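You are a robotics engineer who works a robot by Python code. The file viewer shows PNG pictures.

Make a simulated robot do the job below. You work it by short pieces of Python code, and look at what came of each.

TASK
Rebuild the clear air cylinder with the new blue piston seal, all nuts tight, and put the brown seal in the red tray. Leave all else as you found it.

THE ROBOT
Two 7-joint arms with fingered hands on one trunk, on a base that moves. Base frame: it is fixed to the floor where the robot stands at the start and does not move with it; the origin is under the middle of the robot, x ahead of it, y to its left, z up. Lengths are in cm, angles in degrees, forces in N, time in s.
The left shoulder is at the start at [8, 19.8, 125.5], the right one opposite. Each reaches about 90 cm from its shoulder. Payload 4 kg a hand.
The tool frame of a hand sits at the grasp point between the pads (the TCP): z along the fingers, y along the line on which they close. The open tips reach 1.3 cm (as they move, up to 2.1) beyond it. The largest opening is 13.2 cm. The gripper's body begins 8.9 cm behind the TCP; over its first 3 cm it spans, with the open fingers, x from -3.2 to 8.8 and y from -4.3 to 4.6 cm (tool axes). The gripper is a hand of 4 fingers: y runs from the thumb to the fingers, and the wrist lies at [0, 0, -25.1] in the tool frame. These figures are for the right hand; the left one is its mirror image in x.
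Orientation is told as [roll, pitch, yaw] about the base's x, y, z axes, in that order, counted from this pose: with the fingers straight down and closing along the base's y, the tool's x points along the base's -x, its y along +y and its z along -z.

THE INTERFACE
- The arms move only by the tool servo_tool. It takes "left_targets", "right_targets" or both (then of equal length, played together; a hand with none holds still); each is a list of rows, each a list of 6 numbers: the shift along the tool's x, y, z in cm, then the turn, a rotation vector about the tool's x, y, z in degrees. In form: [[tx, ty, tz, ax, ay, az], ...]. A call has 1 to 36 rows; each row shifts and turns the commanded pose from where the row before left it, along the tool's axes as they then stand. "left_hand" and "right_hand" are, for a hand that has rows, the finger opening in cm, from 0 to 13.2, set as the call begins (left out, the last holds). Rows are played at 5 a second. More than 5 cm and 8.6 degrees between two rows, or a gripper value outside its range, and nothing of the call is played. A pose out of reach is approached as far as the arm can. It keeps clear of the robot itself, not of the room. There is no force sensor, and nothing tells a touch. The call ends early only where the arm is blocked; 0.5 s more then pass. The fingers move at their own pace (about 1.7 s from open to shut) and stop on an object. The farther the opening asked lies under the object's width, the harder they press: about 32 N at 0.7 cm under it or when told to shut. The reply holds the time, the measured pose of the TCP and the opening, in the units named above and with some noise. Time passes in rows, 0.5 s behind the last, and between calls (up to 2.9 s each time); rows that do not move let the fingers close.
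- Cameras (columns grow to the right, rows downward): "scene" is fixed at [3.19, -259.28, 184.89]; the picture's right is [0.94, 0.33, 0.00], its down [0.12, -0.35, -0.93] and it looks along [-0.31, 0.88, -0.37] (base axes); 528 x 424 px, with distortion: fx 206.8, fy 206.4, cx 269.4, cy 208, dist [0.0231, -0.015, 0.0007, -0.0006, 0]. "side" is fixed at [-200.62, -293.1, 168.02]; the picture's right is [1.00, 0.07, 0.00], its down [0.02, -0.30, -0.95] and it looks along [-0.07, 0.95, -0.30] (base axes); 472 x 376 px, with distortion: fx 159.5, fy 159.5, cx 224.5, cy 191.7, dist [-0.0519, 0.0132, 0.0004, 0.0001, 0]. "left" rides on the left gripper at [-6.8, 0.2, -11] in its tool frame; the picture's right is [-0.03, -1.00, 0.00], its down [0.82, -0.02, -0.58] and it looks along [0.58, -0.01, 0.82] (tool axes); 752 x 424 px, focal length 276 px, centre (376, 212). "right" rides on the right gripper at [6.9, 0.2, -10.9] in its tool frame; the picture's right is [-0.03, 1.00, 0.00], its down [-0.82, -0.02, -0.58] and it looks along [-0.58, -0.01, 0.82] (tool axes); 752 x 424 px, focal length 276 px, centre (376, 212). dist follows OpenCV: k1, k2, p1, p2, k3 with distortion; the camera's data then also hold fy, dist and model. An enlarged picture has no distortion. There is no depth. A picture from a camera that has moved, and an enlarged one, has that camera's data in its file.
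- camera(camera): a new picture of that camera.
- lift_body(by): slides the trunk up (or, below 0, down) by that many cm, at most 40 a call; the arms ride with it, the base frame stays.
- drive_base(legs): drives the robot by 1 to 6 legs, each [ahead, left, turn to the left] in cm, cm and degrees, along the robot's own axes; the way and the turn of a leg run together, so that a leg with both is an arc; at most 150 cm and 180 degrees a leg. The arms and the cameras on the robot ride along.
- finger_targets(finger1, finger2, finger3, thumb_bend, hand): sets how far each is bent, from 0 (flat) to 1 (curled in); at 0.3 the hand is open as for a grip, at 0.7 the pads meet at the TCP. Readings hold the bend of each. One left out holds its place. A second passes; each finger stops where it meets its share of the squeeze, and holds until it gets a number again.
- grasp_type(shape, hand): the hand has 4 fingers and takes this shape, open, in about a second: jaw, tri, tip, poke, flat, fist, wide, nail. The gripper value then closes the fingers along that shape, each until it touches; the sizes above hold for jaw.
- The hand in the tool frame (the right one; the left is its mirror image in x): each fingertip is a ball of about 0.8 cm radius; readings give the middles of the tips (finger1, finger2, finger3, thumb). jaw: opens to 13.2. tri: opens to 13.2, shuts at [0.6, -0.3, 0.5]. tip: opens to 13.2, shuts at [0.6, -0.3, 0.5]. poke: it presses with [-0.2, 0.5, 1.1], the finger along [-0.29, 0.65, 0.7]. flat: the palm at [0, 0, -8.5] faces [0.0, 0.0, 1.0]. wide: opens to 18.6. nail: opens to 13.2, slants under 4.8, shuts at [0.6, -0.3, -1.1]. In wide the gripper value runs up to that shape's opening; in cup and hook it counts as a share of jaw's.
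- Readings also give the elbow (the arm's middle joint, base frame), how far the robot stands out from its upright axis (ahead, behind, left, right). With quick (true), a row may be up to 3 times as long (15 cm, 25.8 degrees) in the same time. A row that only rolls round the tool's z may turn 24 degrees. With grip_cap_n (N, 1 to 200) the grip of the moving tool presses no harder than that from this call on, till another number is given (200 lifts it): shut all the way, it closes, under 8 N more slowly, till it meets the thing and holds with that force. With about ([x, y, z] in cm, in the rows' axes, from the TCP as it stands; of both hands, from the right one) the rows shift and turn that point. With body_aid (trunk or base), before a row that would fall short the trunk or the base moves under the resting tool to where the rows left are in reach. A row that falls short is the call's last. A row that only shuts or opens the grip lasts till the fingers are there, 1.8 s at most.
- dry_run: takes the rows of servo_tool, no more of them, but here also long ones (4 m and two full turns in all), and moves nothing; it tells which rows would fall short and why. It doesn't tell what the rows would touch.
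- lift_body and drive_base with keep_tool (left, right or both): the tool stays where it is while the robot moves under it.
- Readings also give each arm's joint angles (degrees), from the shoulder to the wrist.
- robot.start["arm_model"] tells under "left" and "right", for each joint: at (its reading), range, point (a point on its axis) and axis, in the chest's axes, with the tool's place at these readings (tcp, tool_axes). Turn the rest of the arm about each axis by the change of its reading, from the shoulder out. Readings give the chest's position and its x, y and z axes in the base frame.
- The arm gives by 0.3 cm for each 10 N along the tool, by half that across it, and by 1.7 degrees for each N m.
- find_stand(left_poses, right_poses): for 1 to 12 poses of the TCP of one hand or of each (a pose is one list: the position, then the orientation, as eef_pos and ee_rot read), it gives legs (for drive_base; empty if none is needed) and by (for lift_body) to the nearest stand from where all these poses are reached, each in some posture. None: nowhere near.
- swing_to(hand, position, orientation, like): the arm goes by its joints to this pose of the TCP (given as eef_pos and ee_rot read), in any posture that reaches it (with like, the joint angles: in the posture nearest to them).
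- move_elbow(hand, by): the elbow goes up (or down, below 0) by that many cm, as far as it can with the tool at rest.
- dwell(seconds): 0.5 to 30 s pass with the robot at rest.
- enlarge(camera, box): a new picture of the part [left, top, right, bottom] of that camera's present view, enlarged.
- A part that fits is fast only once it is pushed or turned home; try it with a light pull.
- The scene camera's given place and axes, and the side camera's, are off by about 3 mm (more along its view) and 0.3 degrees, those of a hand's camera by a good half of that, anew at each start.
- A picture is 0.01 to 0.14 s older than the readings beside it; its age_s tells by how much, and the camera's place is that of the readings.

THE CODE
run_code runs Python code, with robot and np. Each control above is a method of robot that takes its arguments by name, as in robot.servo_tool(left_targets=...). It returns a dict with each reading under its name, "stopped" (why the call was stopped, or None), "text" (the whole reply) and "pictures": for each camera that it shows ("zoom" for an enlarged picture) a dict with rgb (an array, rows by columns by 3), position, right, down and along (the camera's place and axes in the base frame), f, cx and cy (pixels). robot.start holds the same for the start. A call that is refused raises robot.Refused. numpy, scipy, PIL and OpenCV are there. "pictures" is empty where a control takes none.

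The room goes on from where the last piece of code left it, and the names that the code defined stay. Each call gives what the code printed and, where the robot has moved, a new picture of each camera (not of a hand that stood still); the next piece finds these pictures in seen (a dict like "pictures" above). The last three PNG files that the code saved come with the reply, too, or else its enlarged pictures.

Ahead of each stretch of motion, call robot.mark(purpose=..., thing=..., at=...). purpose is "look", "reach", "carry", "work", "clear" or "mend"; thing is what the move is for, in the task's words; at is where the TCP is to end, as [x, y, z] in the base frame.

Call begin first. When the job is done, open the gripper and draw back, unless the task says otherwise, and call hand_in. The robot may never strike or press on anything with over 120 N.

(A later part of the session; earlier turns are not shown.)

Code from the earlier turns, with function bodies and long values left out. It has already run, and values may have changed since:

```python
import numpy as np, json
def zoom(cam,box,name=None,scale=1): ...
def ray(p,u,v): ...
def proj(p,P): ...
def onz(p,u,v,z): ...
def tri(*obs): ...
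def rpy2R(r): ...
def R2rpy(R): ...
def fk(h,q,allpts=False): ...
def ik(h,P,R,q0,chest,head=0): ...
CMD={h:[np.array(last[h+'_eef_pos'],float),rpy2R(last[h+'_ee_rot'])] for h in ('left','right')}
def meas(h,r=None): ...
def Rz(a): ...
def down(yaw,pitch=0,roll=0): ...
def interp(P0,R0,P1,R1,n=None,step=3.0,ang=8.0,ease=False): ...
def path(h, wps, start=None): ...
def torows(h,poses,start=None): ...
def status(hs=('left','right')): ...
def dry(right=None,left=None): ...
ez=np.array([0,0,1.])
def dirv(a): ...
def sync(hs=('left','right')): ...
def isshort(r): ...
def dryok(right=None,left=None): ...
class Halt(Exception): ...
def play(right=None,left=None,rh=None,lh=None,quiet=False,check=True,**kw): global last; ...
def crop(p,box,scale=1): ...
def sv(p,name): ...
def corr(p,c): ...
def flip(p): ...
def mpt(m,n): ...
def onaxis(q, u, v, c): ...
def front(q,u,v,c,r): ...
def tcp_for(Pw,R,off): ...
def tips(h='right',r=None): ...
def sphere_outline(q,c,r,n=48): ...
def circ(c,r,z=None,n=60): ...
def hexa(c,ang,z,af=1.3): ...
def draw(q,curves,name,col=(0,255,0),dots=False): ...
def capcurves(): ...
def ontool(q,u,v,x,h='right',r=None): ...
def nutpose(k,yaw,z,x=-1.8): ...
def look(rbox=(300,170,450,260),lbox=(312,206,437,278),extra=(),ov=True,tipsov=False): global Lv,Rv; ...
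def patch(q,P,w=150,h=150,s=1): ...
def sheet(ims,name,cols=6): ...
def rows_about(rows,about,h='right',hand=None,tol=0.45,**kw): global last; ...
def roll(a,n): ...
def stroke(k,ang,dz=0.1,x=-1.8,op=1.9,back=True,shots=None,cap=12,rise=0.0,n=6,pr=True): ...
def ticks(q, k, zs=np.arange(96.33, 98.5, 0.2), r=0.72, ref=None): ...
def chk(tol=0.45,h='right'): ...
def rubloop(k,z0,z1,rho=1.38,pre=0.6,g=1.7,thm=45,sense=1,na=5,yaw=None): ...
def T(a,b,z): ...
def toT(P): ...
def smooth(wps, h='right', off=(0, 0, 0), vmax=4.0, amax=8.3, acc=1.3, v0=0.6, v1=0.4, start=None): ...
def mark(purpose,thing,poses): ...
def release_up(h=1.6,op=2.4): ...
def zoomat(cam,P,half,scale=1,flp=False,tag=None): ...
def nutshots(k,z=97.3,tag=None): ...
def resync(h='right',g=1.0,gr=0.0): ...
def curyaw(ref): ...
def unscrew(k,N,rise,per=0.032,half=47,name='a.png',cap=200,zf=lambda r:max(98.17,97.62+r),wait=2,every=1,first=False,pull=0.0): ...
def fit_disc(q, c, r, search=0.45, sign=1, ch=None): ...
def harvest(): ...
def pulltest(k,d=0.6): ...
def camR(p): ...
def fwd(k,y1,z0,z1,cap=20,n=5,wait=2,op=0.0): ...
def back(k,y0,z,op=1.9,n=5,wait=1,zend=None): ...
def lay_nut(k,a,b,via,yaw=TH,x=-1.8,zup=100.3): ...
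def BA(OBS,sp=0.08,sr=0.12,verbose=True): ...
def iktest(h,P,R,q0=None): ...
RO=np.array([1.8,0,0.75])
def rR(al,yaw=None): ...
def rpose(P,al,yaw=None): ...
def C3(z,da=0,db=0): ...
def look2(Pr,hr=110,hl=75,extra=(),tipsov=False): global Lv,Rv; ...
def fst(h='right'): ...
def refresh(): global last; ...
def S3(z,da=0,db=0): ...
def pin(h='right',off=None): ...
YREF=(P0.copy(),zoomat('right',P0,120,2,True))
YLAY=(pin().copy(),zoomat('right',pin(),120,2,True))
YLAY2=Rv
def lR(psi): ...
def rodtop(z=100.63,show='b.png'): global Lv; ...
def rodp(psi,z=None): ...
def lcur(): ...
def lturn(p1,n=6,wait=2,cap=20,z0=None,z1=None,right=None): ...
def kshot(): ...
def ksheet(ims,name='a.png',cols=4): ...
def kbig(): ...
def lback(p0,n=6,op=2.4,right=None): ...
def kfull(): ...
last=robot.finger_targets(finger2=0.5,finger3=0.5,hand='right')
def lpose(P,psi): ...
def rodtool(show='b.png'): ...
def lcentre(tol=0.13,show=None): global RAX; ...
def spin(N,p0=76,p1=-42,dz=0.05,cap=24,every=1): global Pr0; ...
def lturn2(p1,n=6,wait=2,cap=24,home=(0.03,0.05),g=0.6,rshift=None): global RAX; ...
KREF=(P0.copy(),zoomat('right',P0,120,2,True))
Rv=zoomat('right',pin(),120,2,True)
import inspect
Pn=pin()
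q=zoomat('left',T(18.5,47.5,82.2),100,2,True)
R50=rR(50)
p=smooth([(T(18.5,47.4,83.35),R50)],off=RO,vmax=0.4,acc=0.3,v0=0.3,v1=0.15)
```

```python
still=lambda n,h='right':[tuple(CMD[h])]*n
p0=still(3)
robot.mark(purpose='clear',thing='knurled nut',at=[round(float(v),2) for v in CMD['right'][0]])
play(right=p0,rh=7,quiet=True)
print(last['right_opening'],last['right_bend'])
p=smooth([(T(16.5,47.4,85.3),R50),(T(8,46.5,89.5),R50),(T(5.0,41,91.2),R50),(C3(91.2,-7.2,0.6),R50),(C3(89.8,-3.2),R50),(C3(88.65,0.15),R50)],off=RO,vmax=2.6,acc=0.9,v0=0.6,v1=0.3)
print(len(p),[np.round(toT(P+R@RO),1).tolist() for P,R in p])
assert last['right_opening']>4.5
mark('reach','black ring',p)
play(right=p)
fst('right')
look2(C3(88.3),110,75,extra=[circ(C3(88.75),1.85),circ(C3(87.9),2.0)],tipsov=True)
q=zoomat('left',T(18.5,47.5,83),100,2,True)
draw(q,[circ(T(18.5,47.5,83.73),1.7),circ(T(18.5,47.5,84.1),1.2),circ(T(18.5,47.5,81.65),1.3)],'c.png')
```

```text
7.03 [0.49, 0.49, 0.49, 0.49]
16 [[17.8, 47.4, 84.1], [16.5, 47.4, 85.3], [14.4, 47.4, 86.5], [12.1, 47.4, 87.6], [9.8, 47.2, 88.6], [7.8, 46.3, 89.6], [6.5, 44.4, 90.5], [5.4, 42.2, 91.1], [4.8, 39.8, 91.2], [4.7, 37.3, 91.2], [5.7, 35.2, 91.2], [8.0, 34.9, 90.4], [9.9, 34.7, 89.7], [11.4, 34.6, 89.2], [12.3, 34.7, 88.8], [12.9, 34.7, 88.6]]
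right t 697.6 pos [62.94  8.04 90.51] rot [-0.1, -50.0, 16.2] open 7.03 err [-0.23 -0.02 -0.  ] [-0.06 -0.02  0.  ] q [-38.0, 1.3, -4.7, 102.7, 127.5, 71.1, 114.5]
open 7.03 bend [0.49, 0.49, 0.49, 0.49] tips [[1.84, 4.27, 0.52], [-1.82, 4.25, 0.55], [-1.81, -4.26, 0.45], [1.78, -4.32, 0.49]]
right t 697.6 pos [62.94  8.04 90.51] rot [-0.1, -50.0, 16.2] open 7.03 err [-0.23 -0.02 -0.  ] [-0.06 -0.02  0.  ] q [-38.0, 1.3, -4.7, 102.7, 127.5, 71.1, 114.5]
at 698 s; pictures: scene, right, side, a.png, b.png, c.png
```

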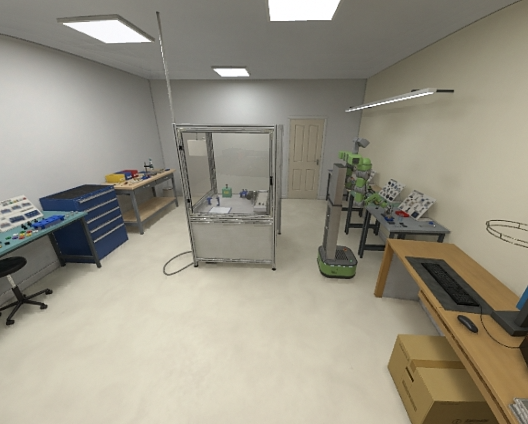

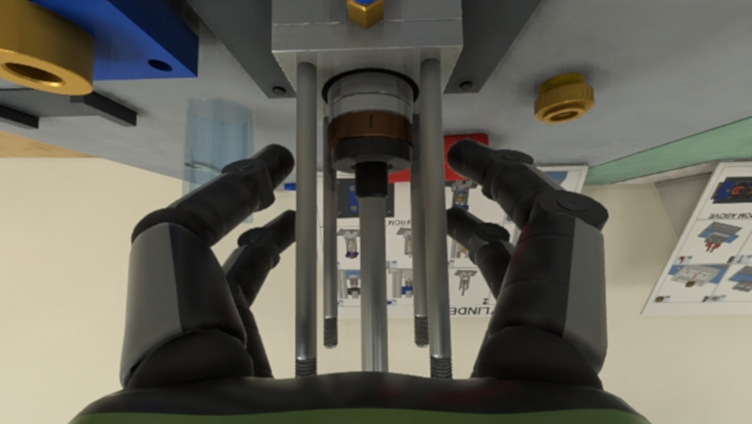

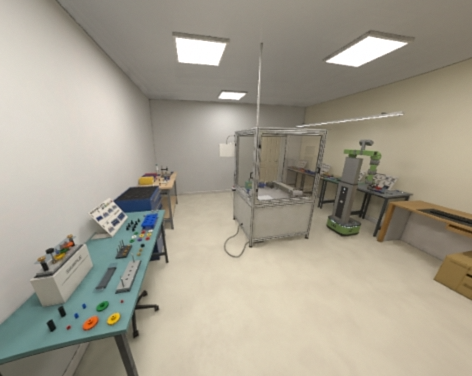

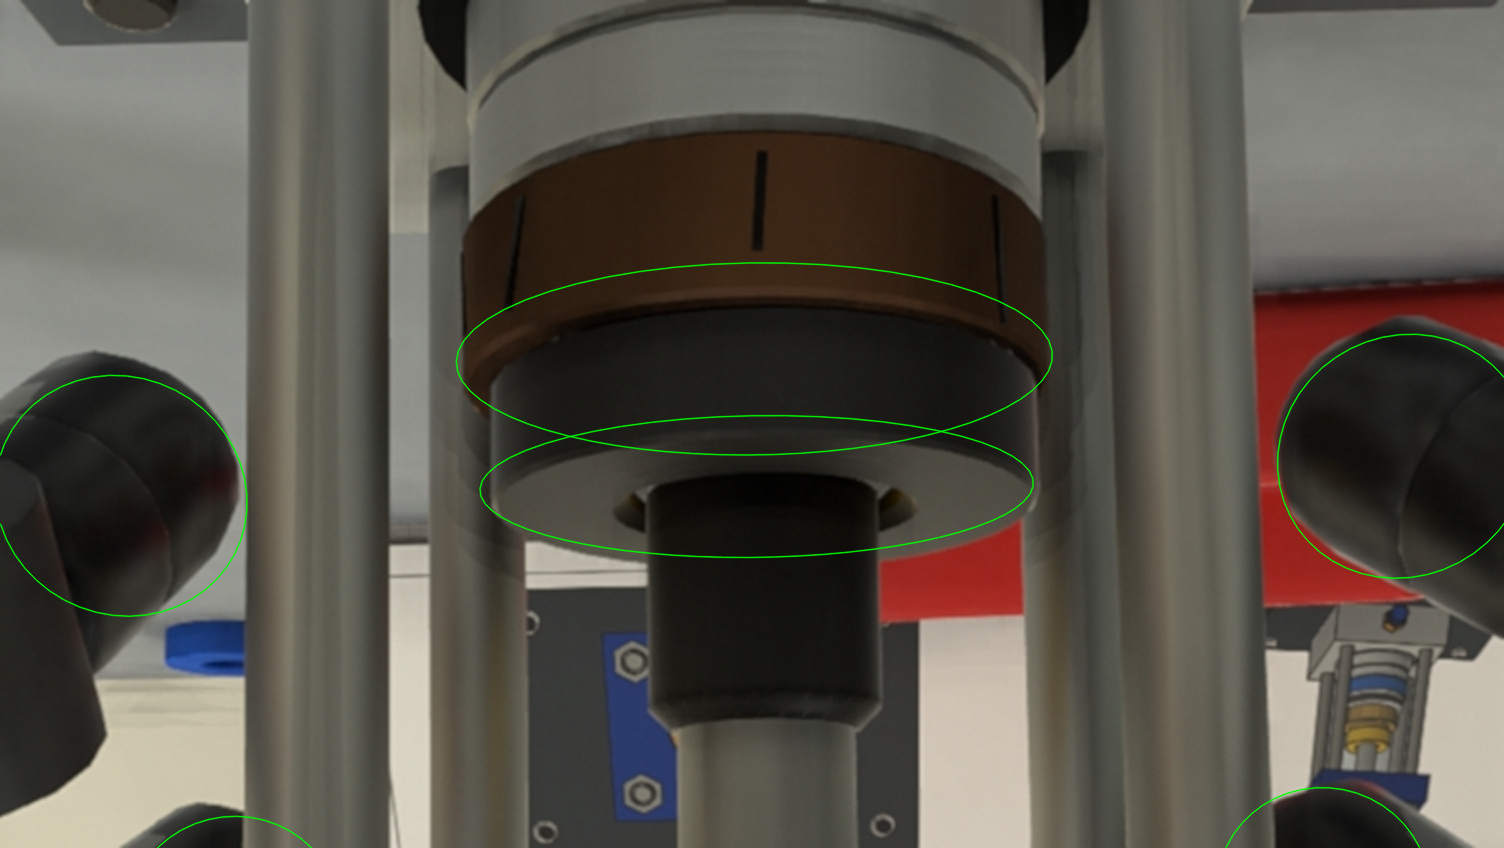

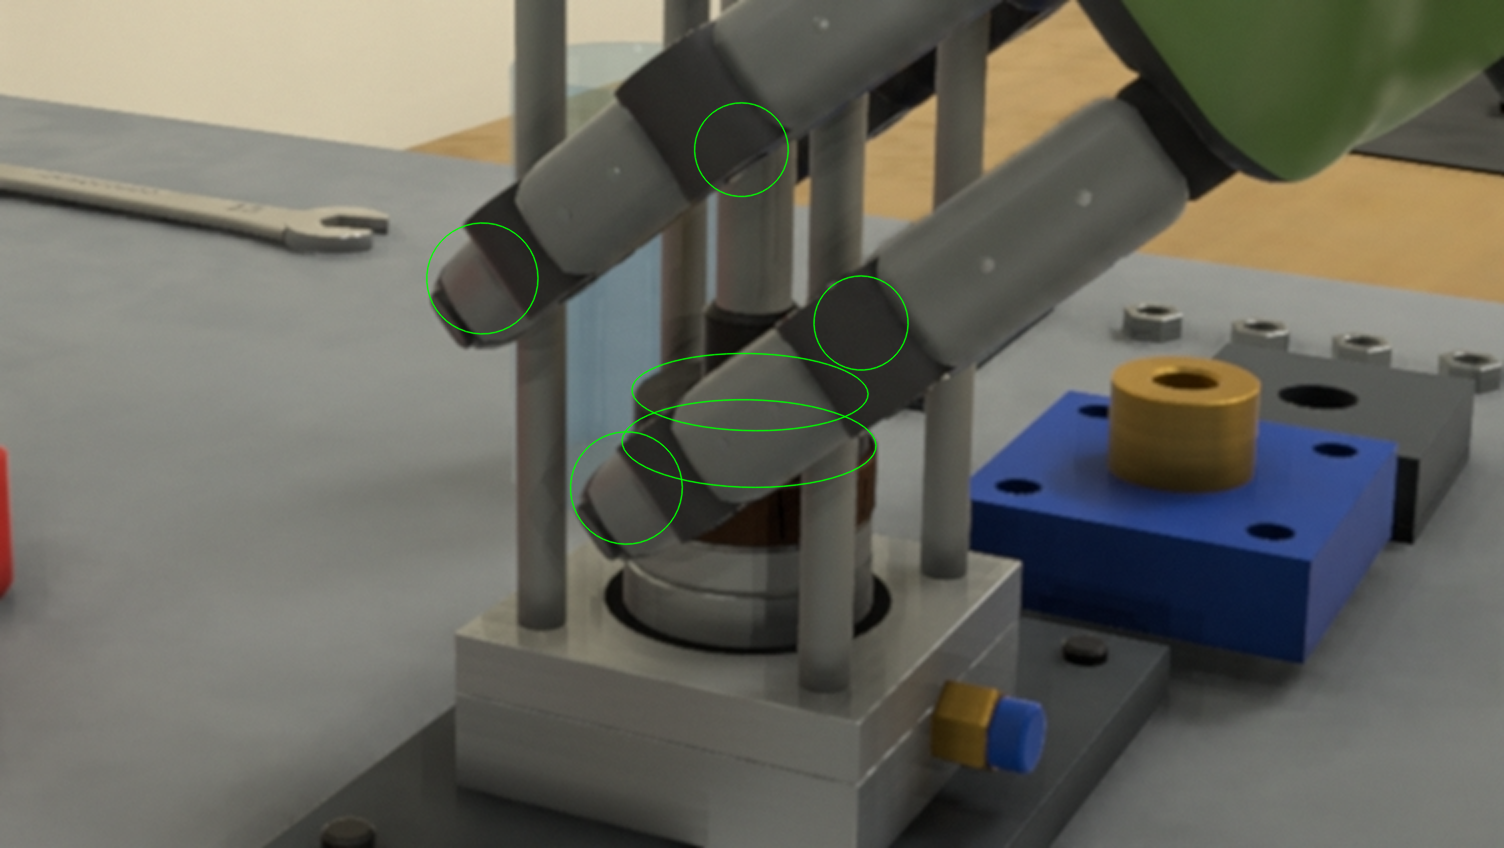

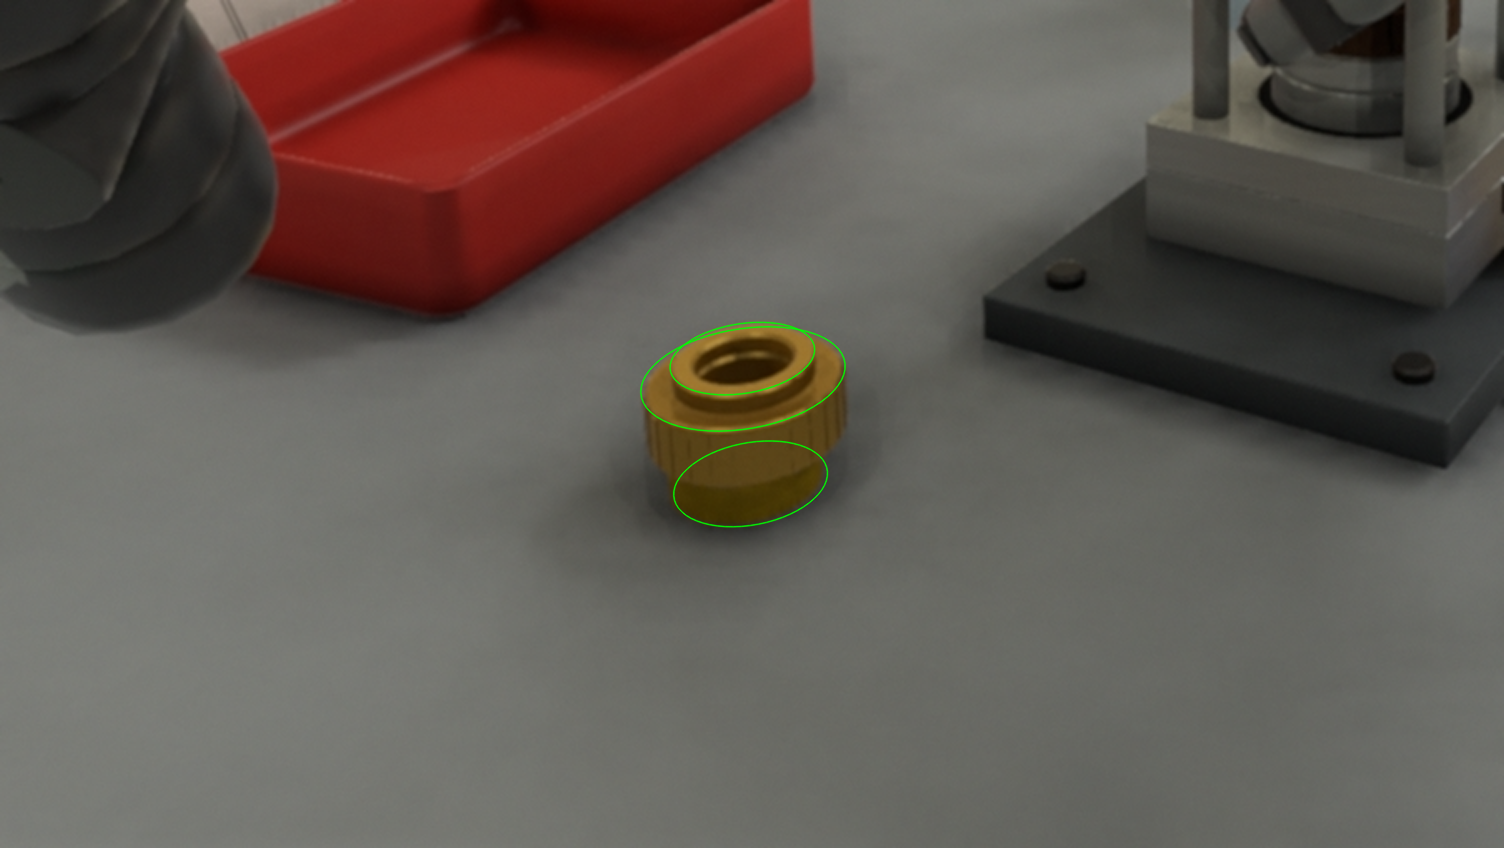

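```python
p=[rpose(C3(88.62,0.33),50)]
mark('reach','black ring',p)
play(right=p,quiet=True)
last=robot.finger_targets(finger1=0.603,thumb_bend=0.603,hand='right')
print(last['right_bend'],last['right_fingertips'])
last=robot.dwell(seconds=0.8)
fst('right')
look2(C3(88.3),110,75)
```

```text
[0.59, 0.49, 0.49, 0.6] [[1.77, 2.62, 0.53], [-1.82, 4.25, 0.55], [-1.81, -4.26, 0.45], [1.78, -2.41, 0.48]]
open 3.46 bend [0.6, 0.49, 0.49, 0.6] tips [[1.78, 2.41, 0.46], [-1.82, 4.25, 0.55], [-1.81, -4.26, 0.45], [1.75, -2.54, 0.49]]
right t 700.3 pos [63.11  8.07 90.36] rot [0.0, -50.0, 16.2] open 3.46 err [-0.23 -0.04 -0.12] [ 0.   -0.    0.08] q [-37.8, 1.6, -4.7, 102.2, 127.7, 70.8, 114.5]
at 700 s; pictures: scene, right, side, a.png, b.png
```

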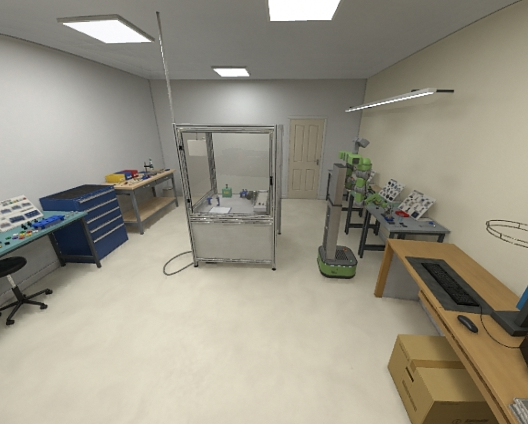

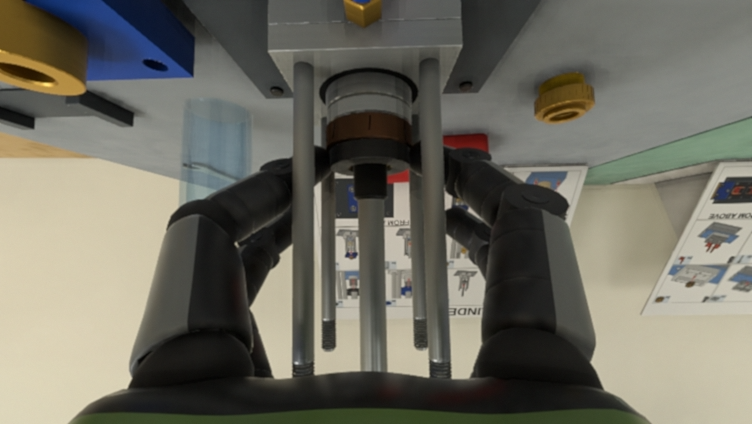

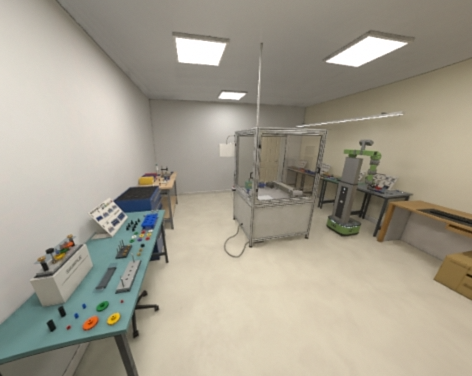

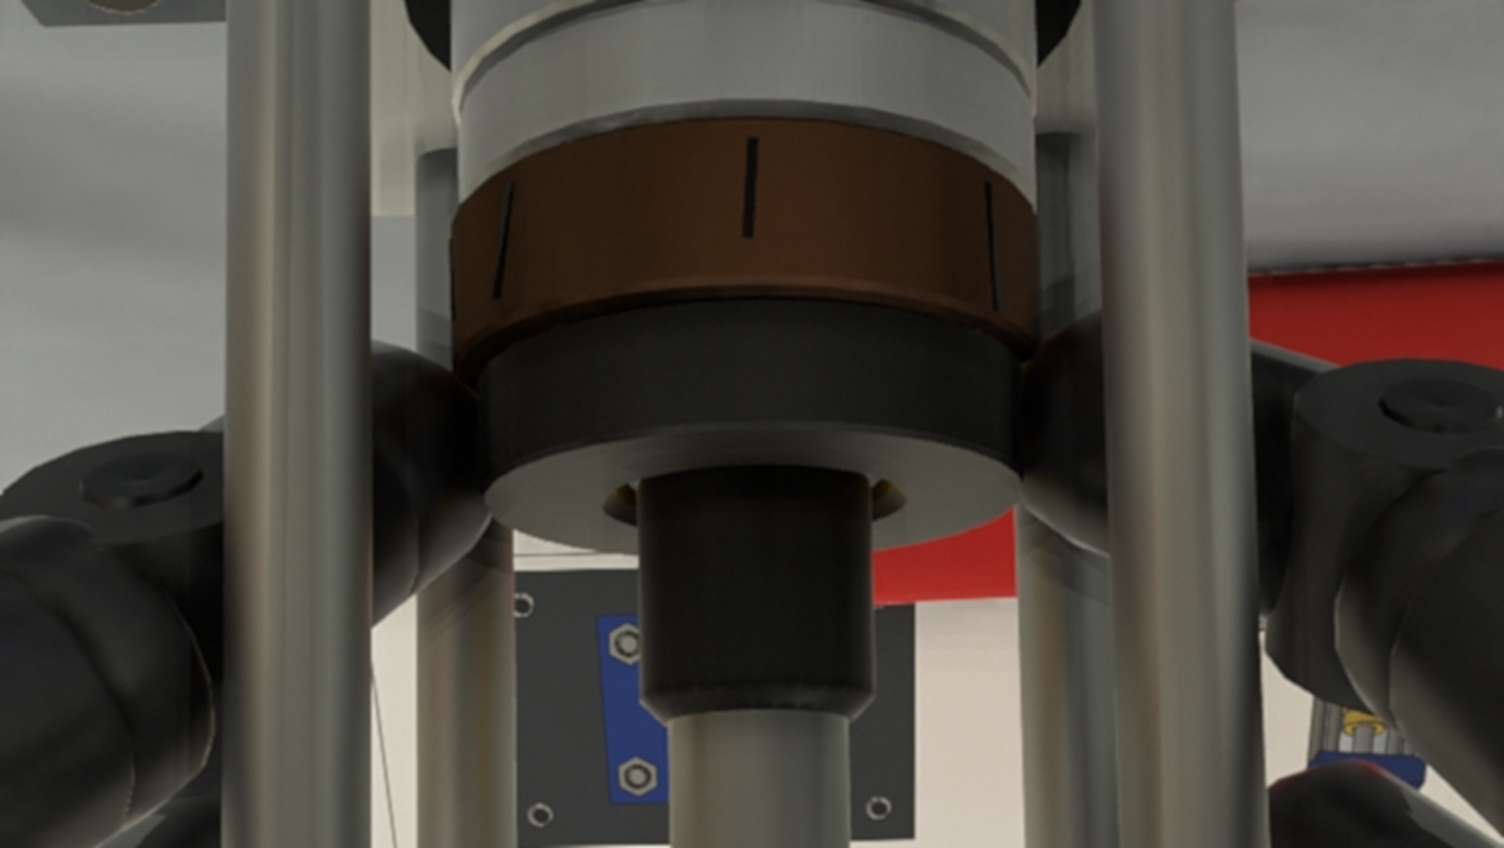

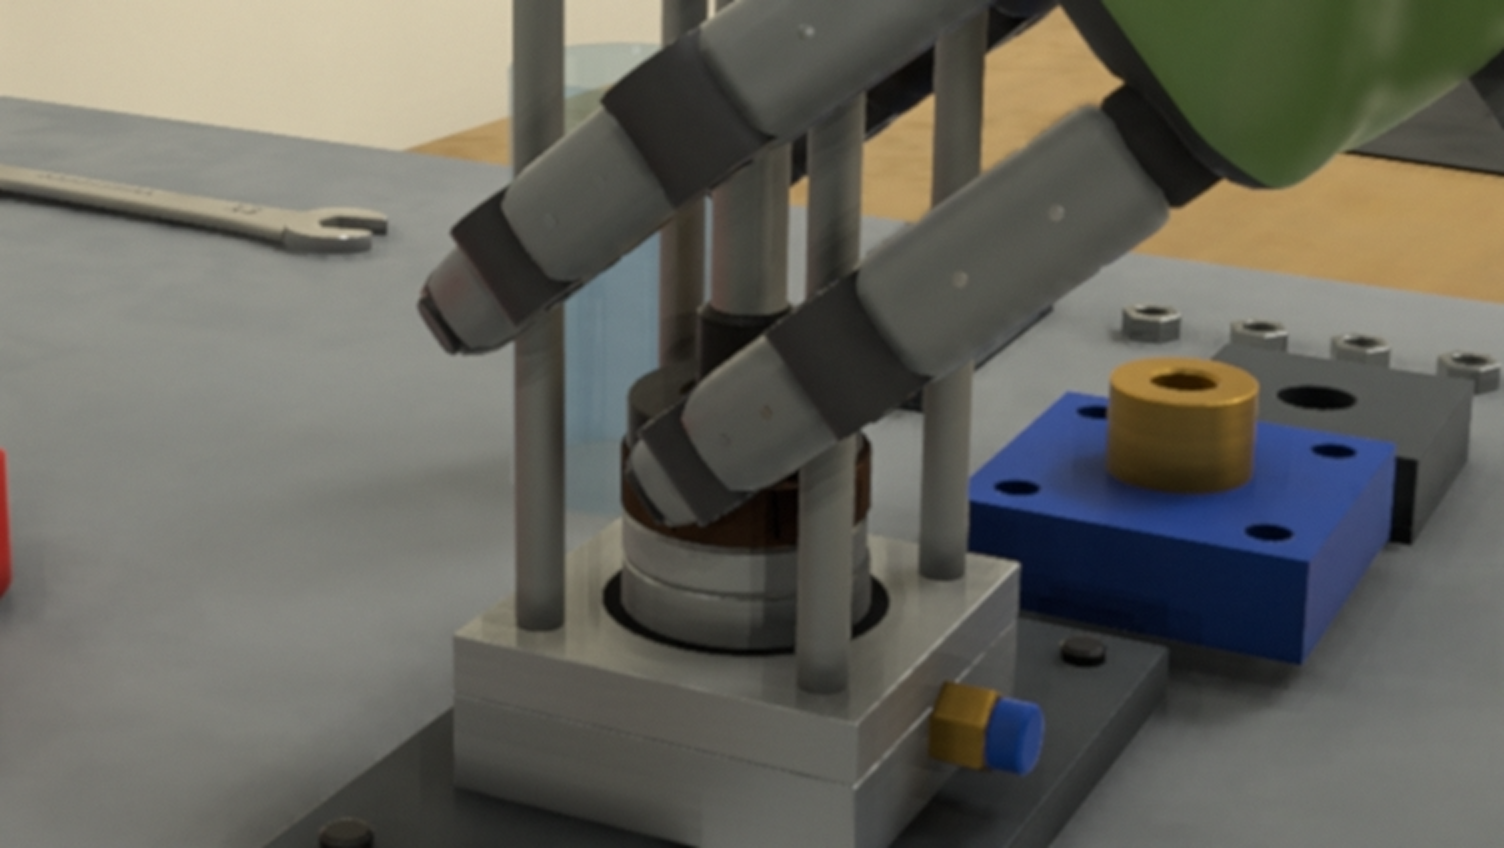

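```python
BREF=(pin().copy(),Rv)
p=smooth([(C3(89.7,0.33),R50)],off=RO,vmax=0.4,acc=0.3,v0=0.2,v1=0.3)
mark('carry','black ring',p)
play(right=p,quiet=True)
fst('right')
look2(C3(88.6),110,75)
```

```text
open 3.45 bend [0.6, 0.49, 0.49, 0.6] tips [[1.78, 2.41, 0.46], [-1.82, 4.25, 0.55], [-1.81, -4.26, 0.45], [1.75, -2.48, 0.64]]
right t 701.2 pos [63.27  8.1  91.5 ] rot [0.0, -50.0, 16.2] open 3.45 err [-0.07 -0.01 -0.06] [ 0.   -0.    0.08] q [-37.7, 1.4, -3.8, 103.6, 127.7, 72.7, 112.6]
at 701 s; pictures: scene, right, side, a.png, b.png
```

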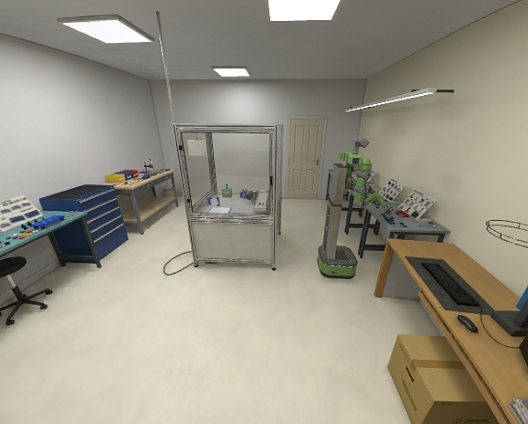

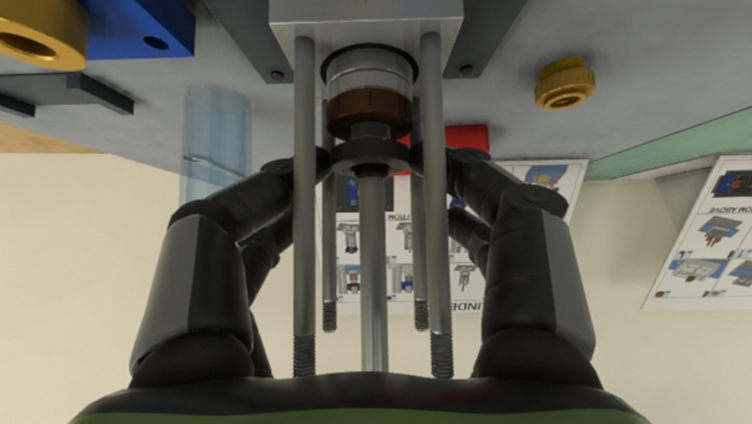

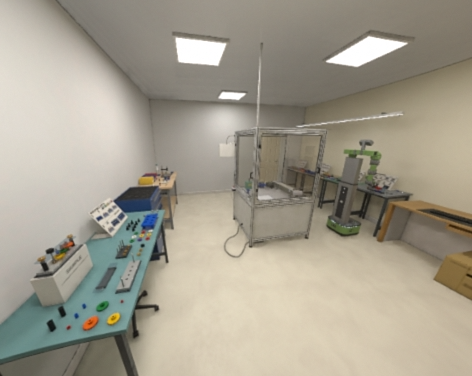

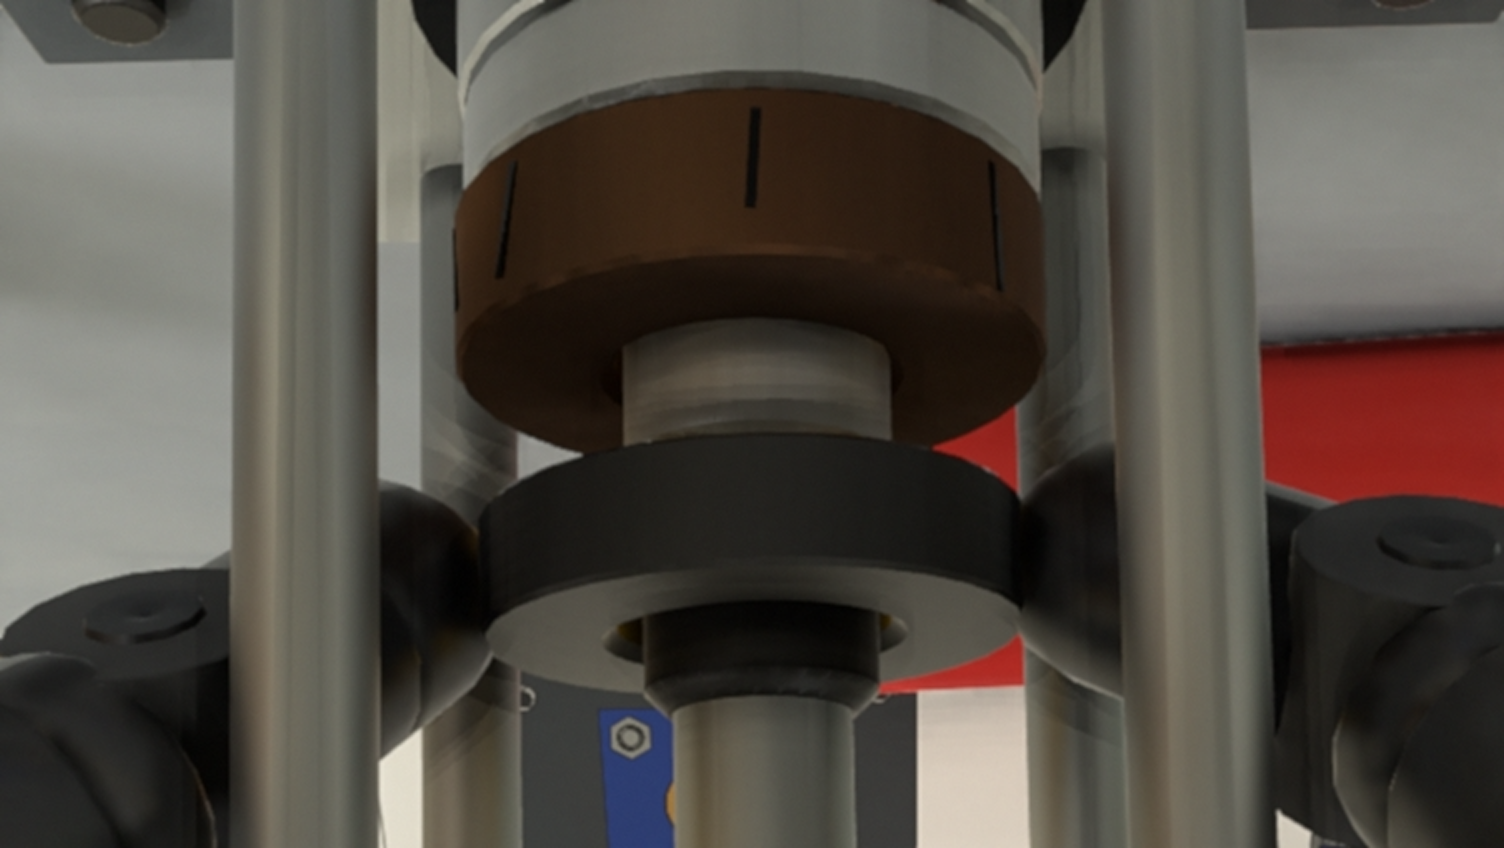

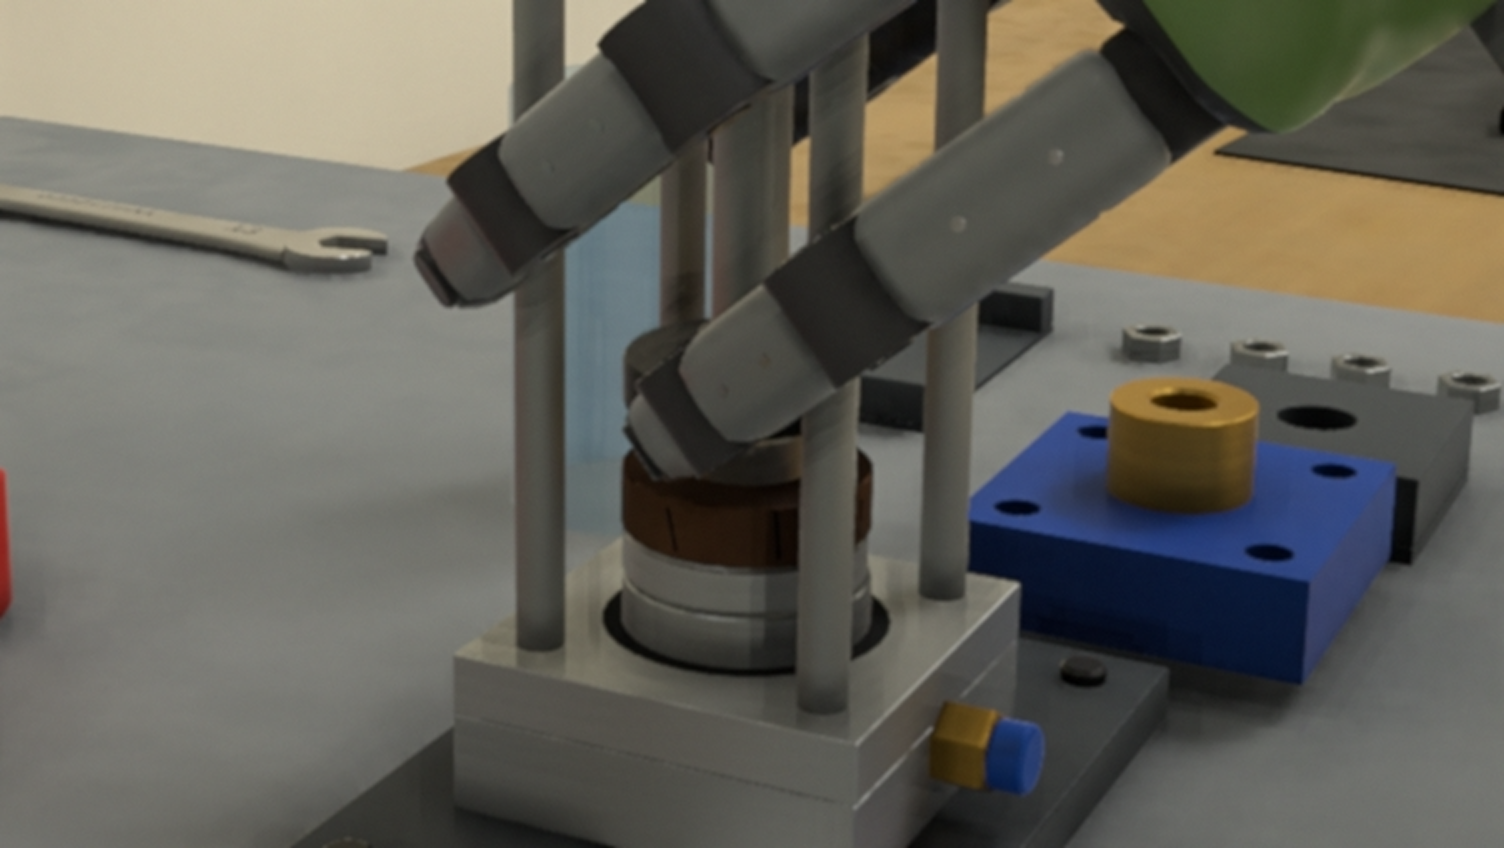

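```python
p1=smooth([(C3(91.5,0.3,0.05),R50),(C3(101.8,0.3,0.05),R50)],off=RO,vmax=1.4,acc=0.4,v0=0.4,v1=1.2)
mark('carry','black ring',p1)
play(right=p1,quiet=True)
Rv=zoomat('right',C3(100.6),110,2); draw(Rv,[],'c.png')
x=rodtop() if False else None
q=zoomat('left',C3(87),75,2,True); draw(q,[circ(C3(86.9),1.95)],'b.png')
fst('right')
```

```text
open 3.45 bend [0.6, 0.49, 0.49, 0.6] tips [[1.78, 2.41, 0.46], [-1.82, 4.25, 0.55], [-1.81, -4.26, 0.45], [1.75, -2.48, 0.64]]
right t 703.7 pos [ 62.92   8.35 103.61] rot [0.0, -50.0, 16.2] open 3.45 err [-0.38  0.2  -0.05] [ 0.   -0.    0.08] q [-38.0, 1.2, 7.0, 114.9, 121.9, 97.1, 91.9]
at 704 s; pictures: scene, right, side, c.png, b.png
```

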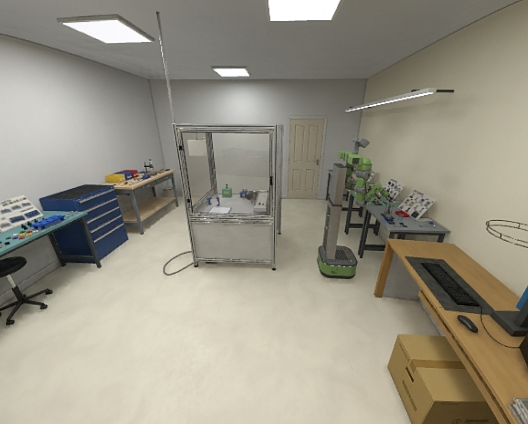

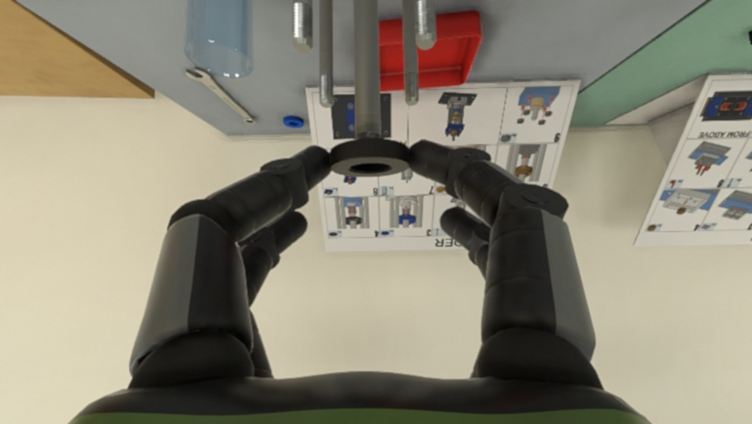

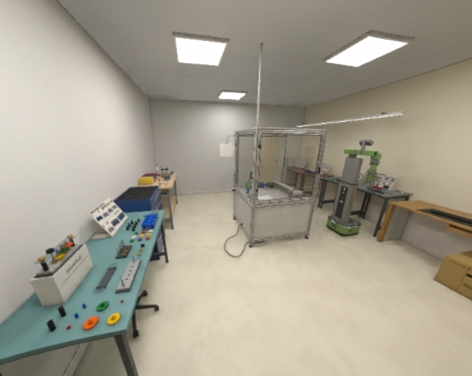

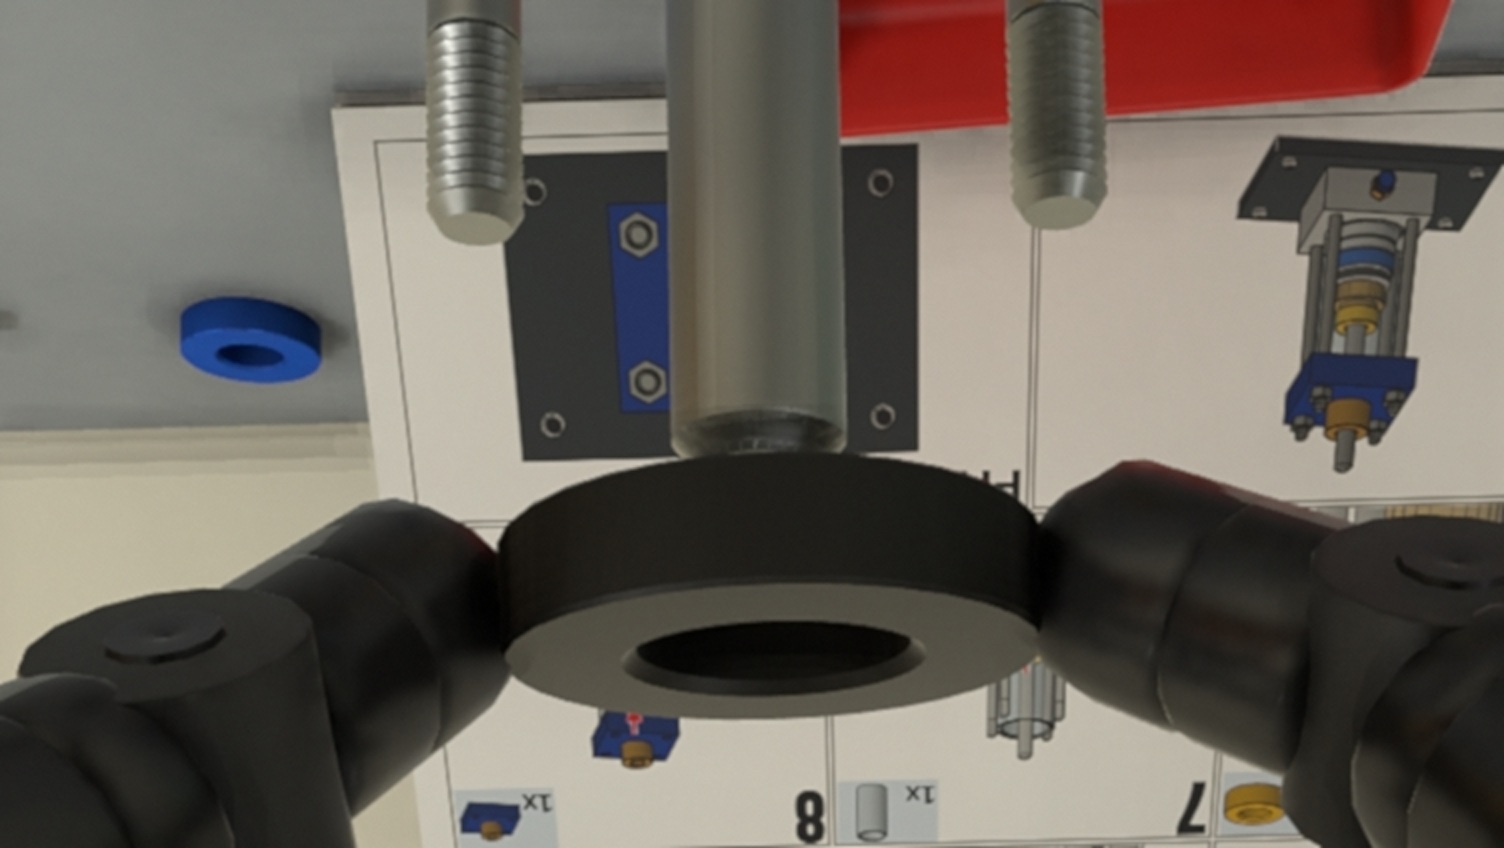

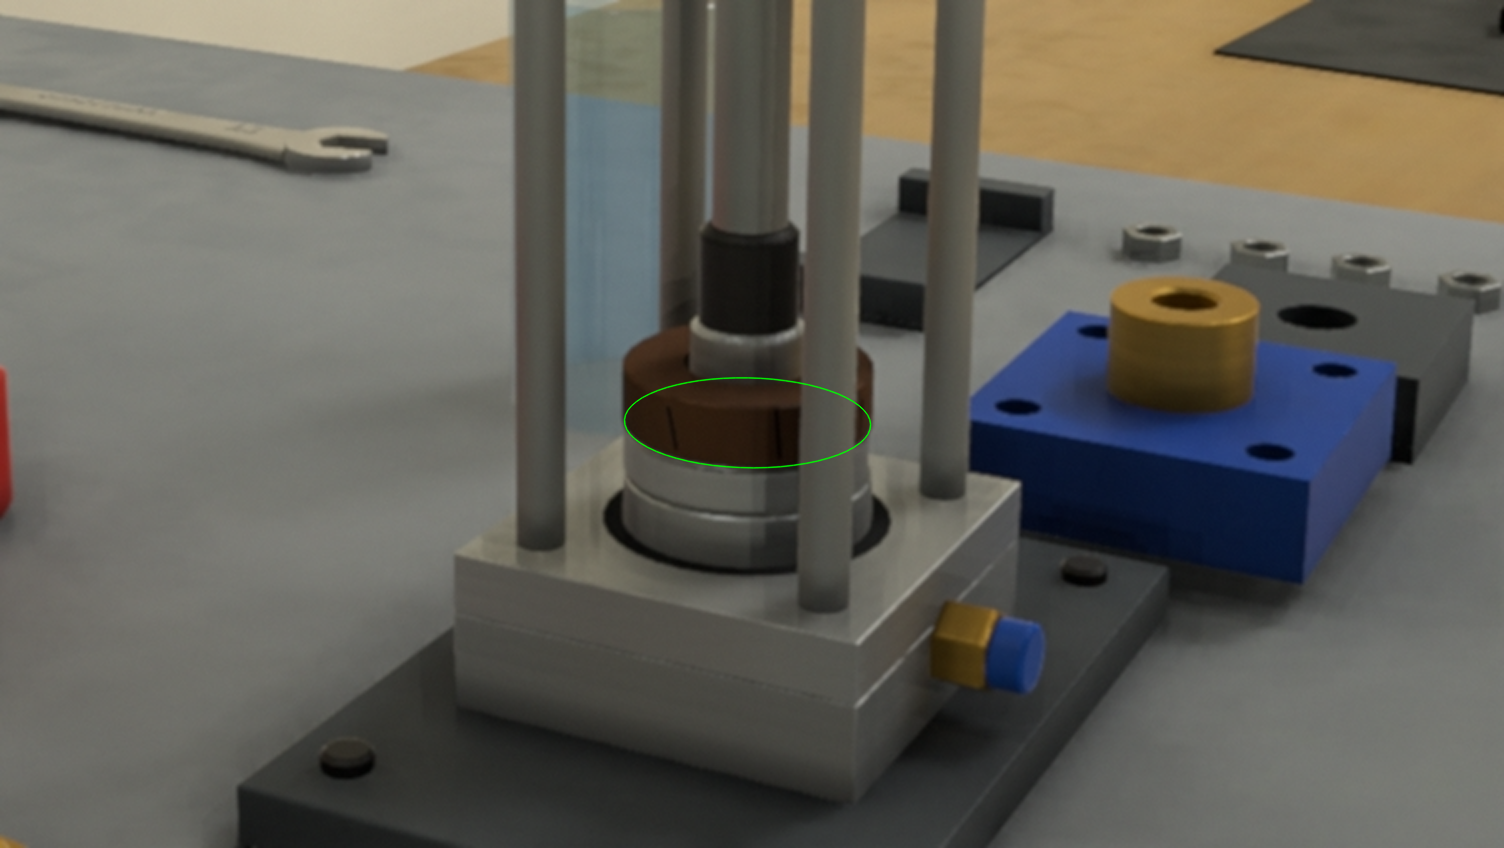

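```python
BTOP=(pin().copy(),Rv)
p=smooth([(C3(102.8,0.6,1.6),R50),(T(15.2,43.5,102.3),R50),(T(18.0,47.1,96),R50),(T(18.75,47.5,88),R50),(T(18.75,47.5,85.4),R50)],off=RO,vmax=2.6,acc=0.7,v0=0.7,v1=0.3)
mark('carry','black ring',p)
play(right=p)
look2(T(18.5,47.5,84.3),110,75,extra=[circ(T(18.5,47.5,84.08),1.2)])
```

```text
right t 707.1 pos [65.04 22.06 87.14] rot [-0.1, -50.0, 16.2] open 3.44 err [-0.18  0.05 -0.12] [-0.06 -0.02  0.  ] q [-46.1, 27.2, -8.4, 66.7, 119.9, 63.9, 134.5]
at 707 s; pictures: scene, right, side, a.png, b.png
```

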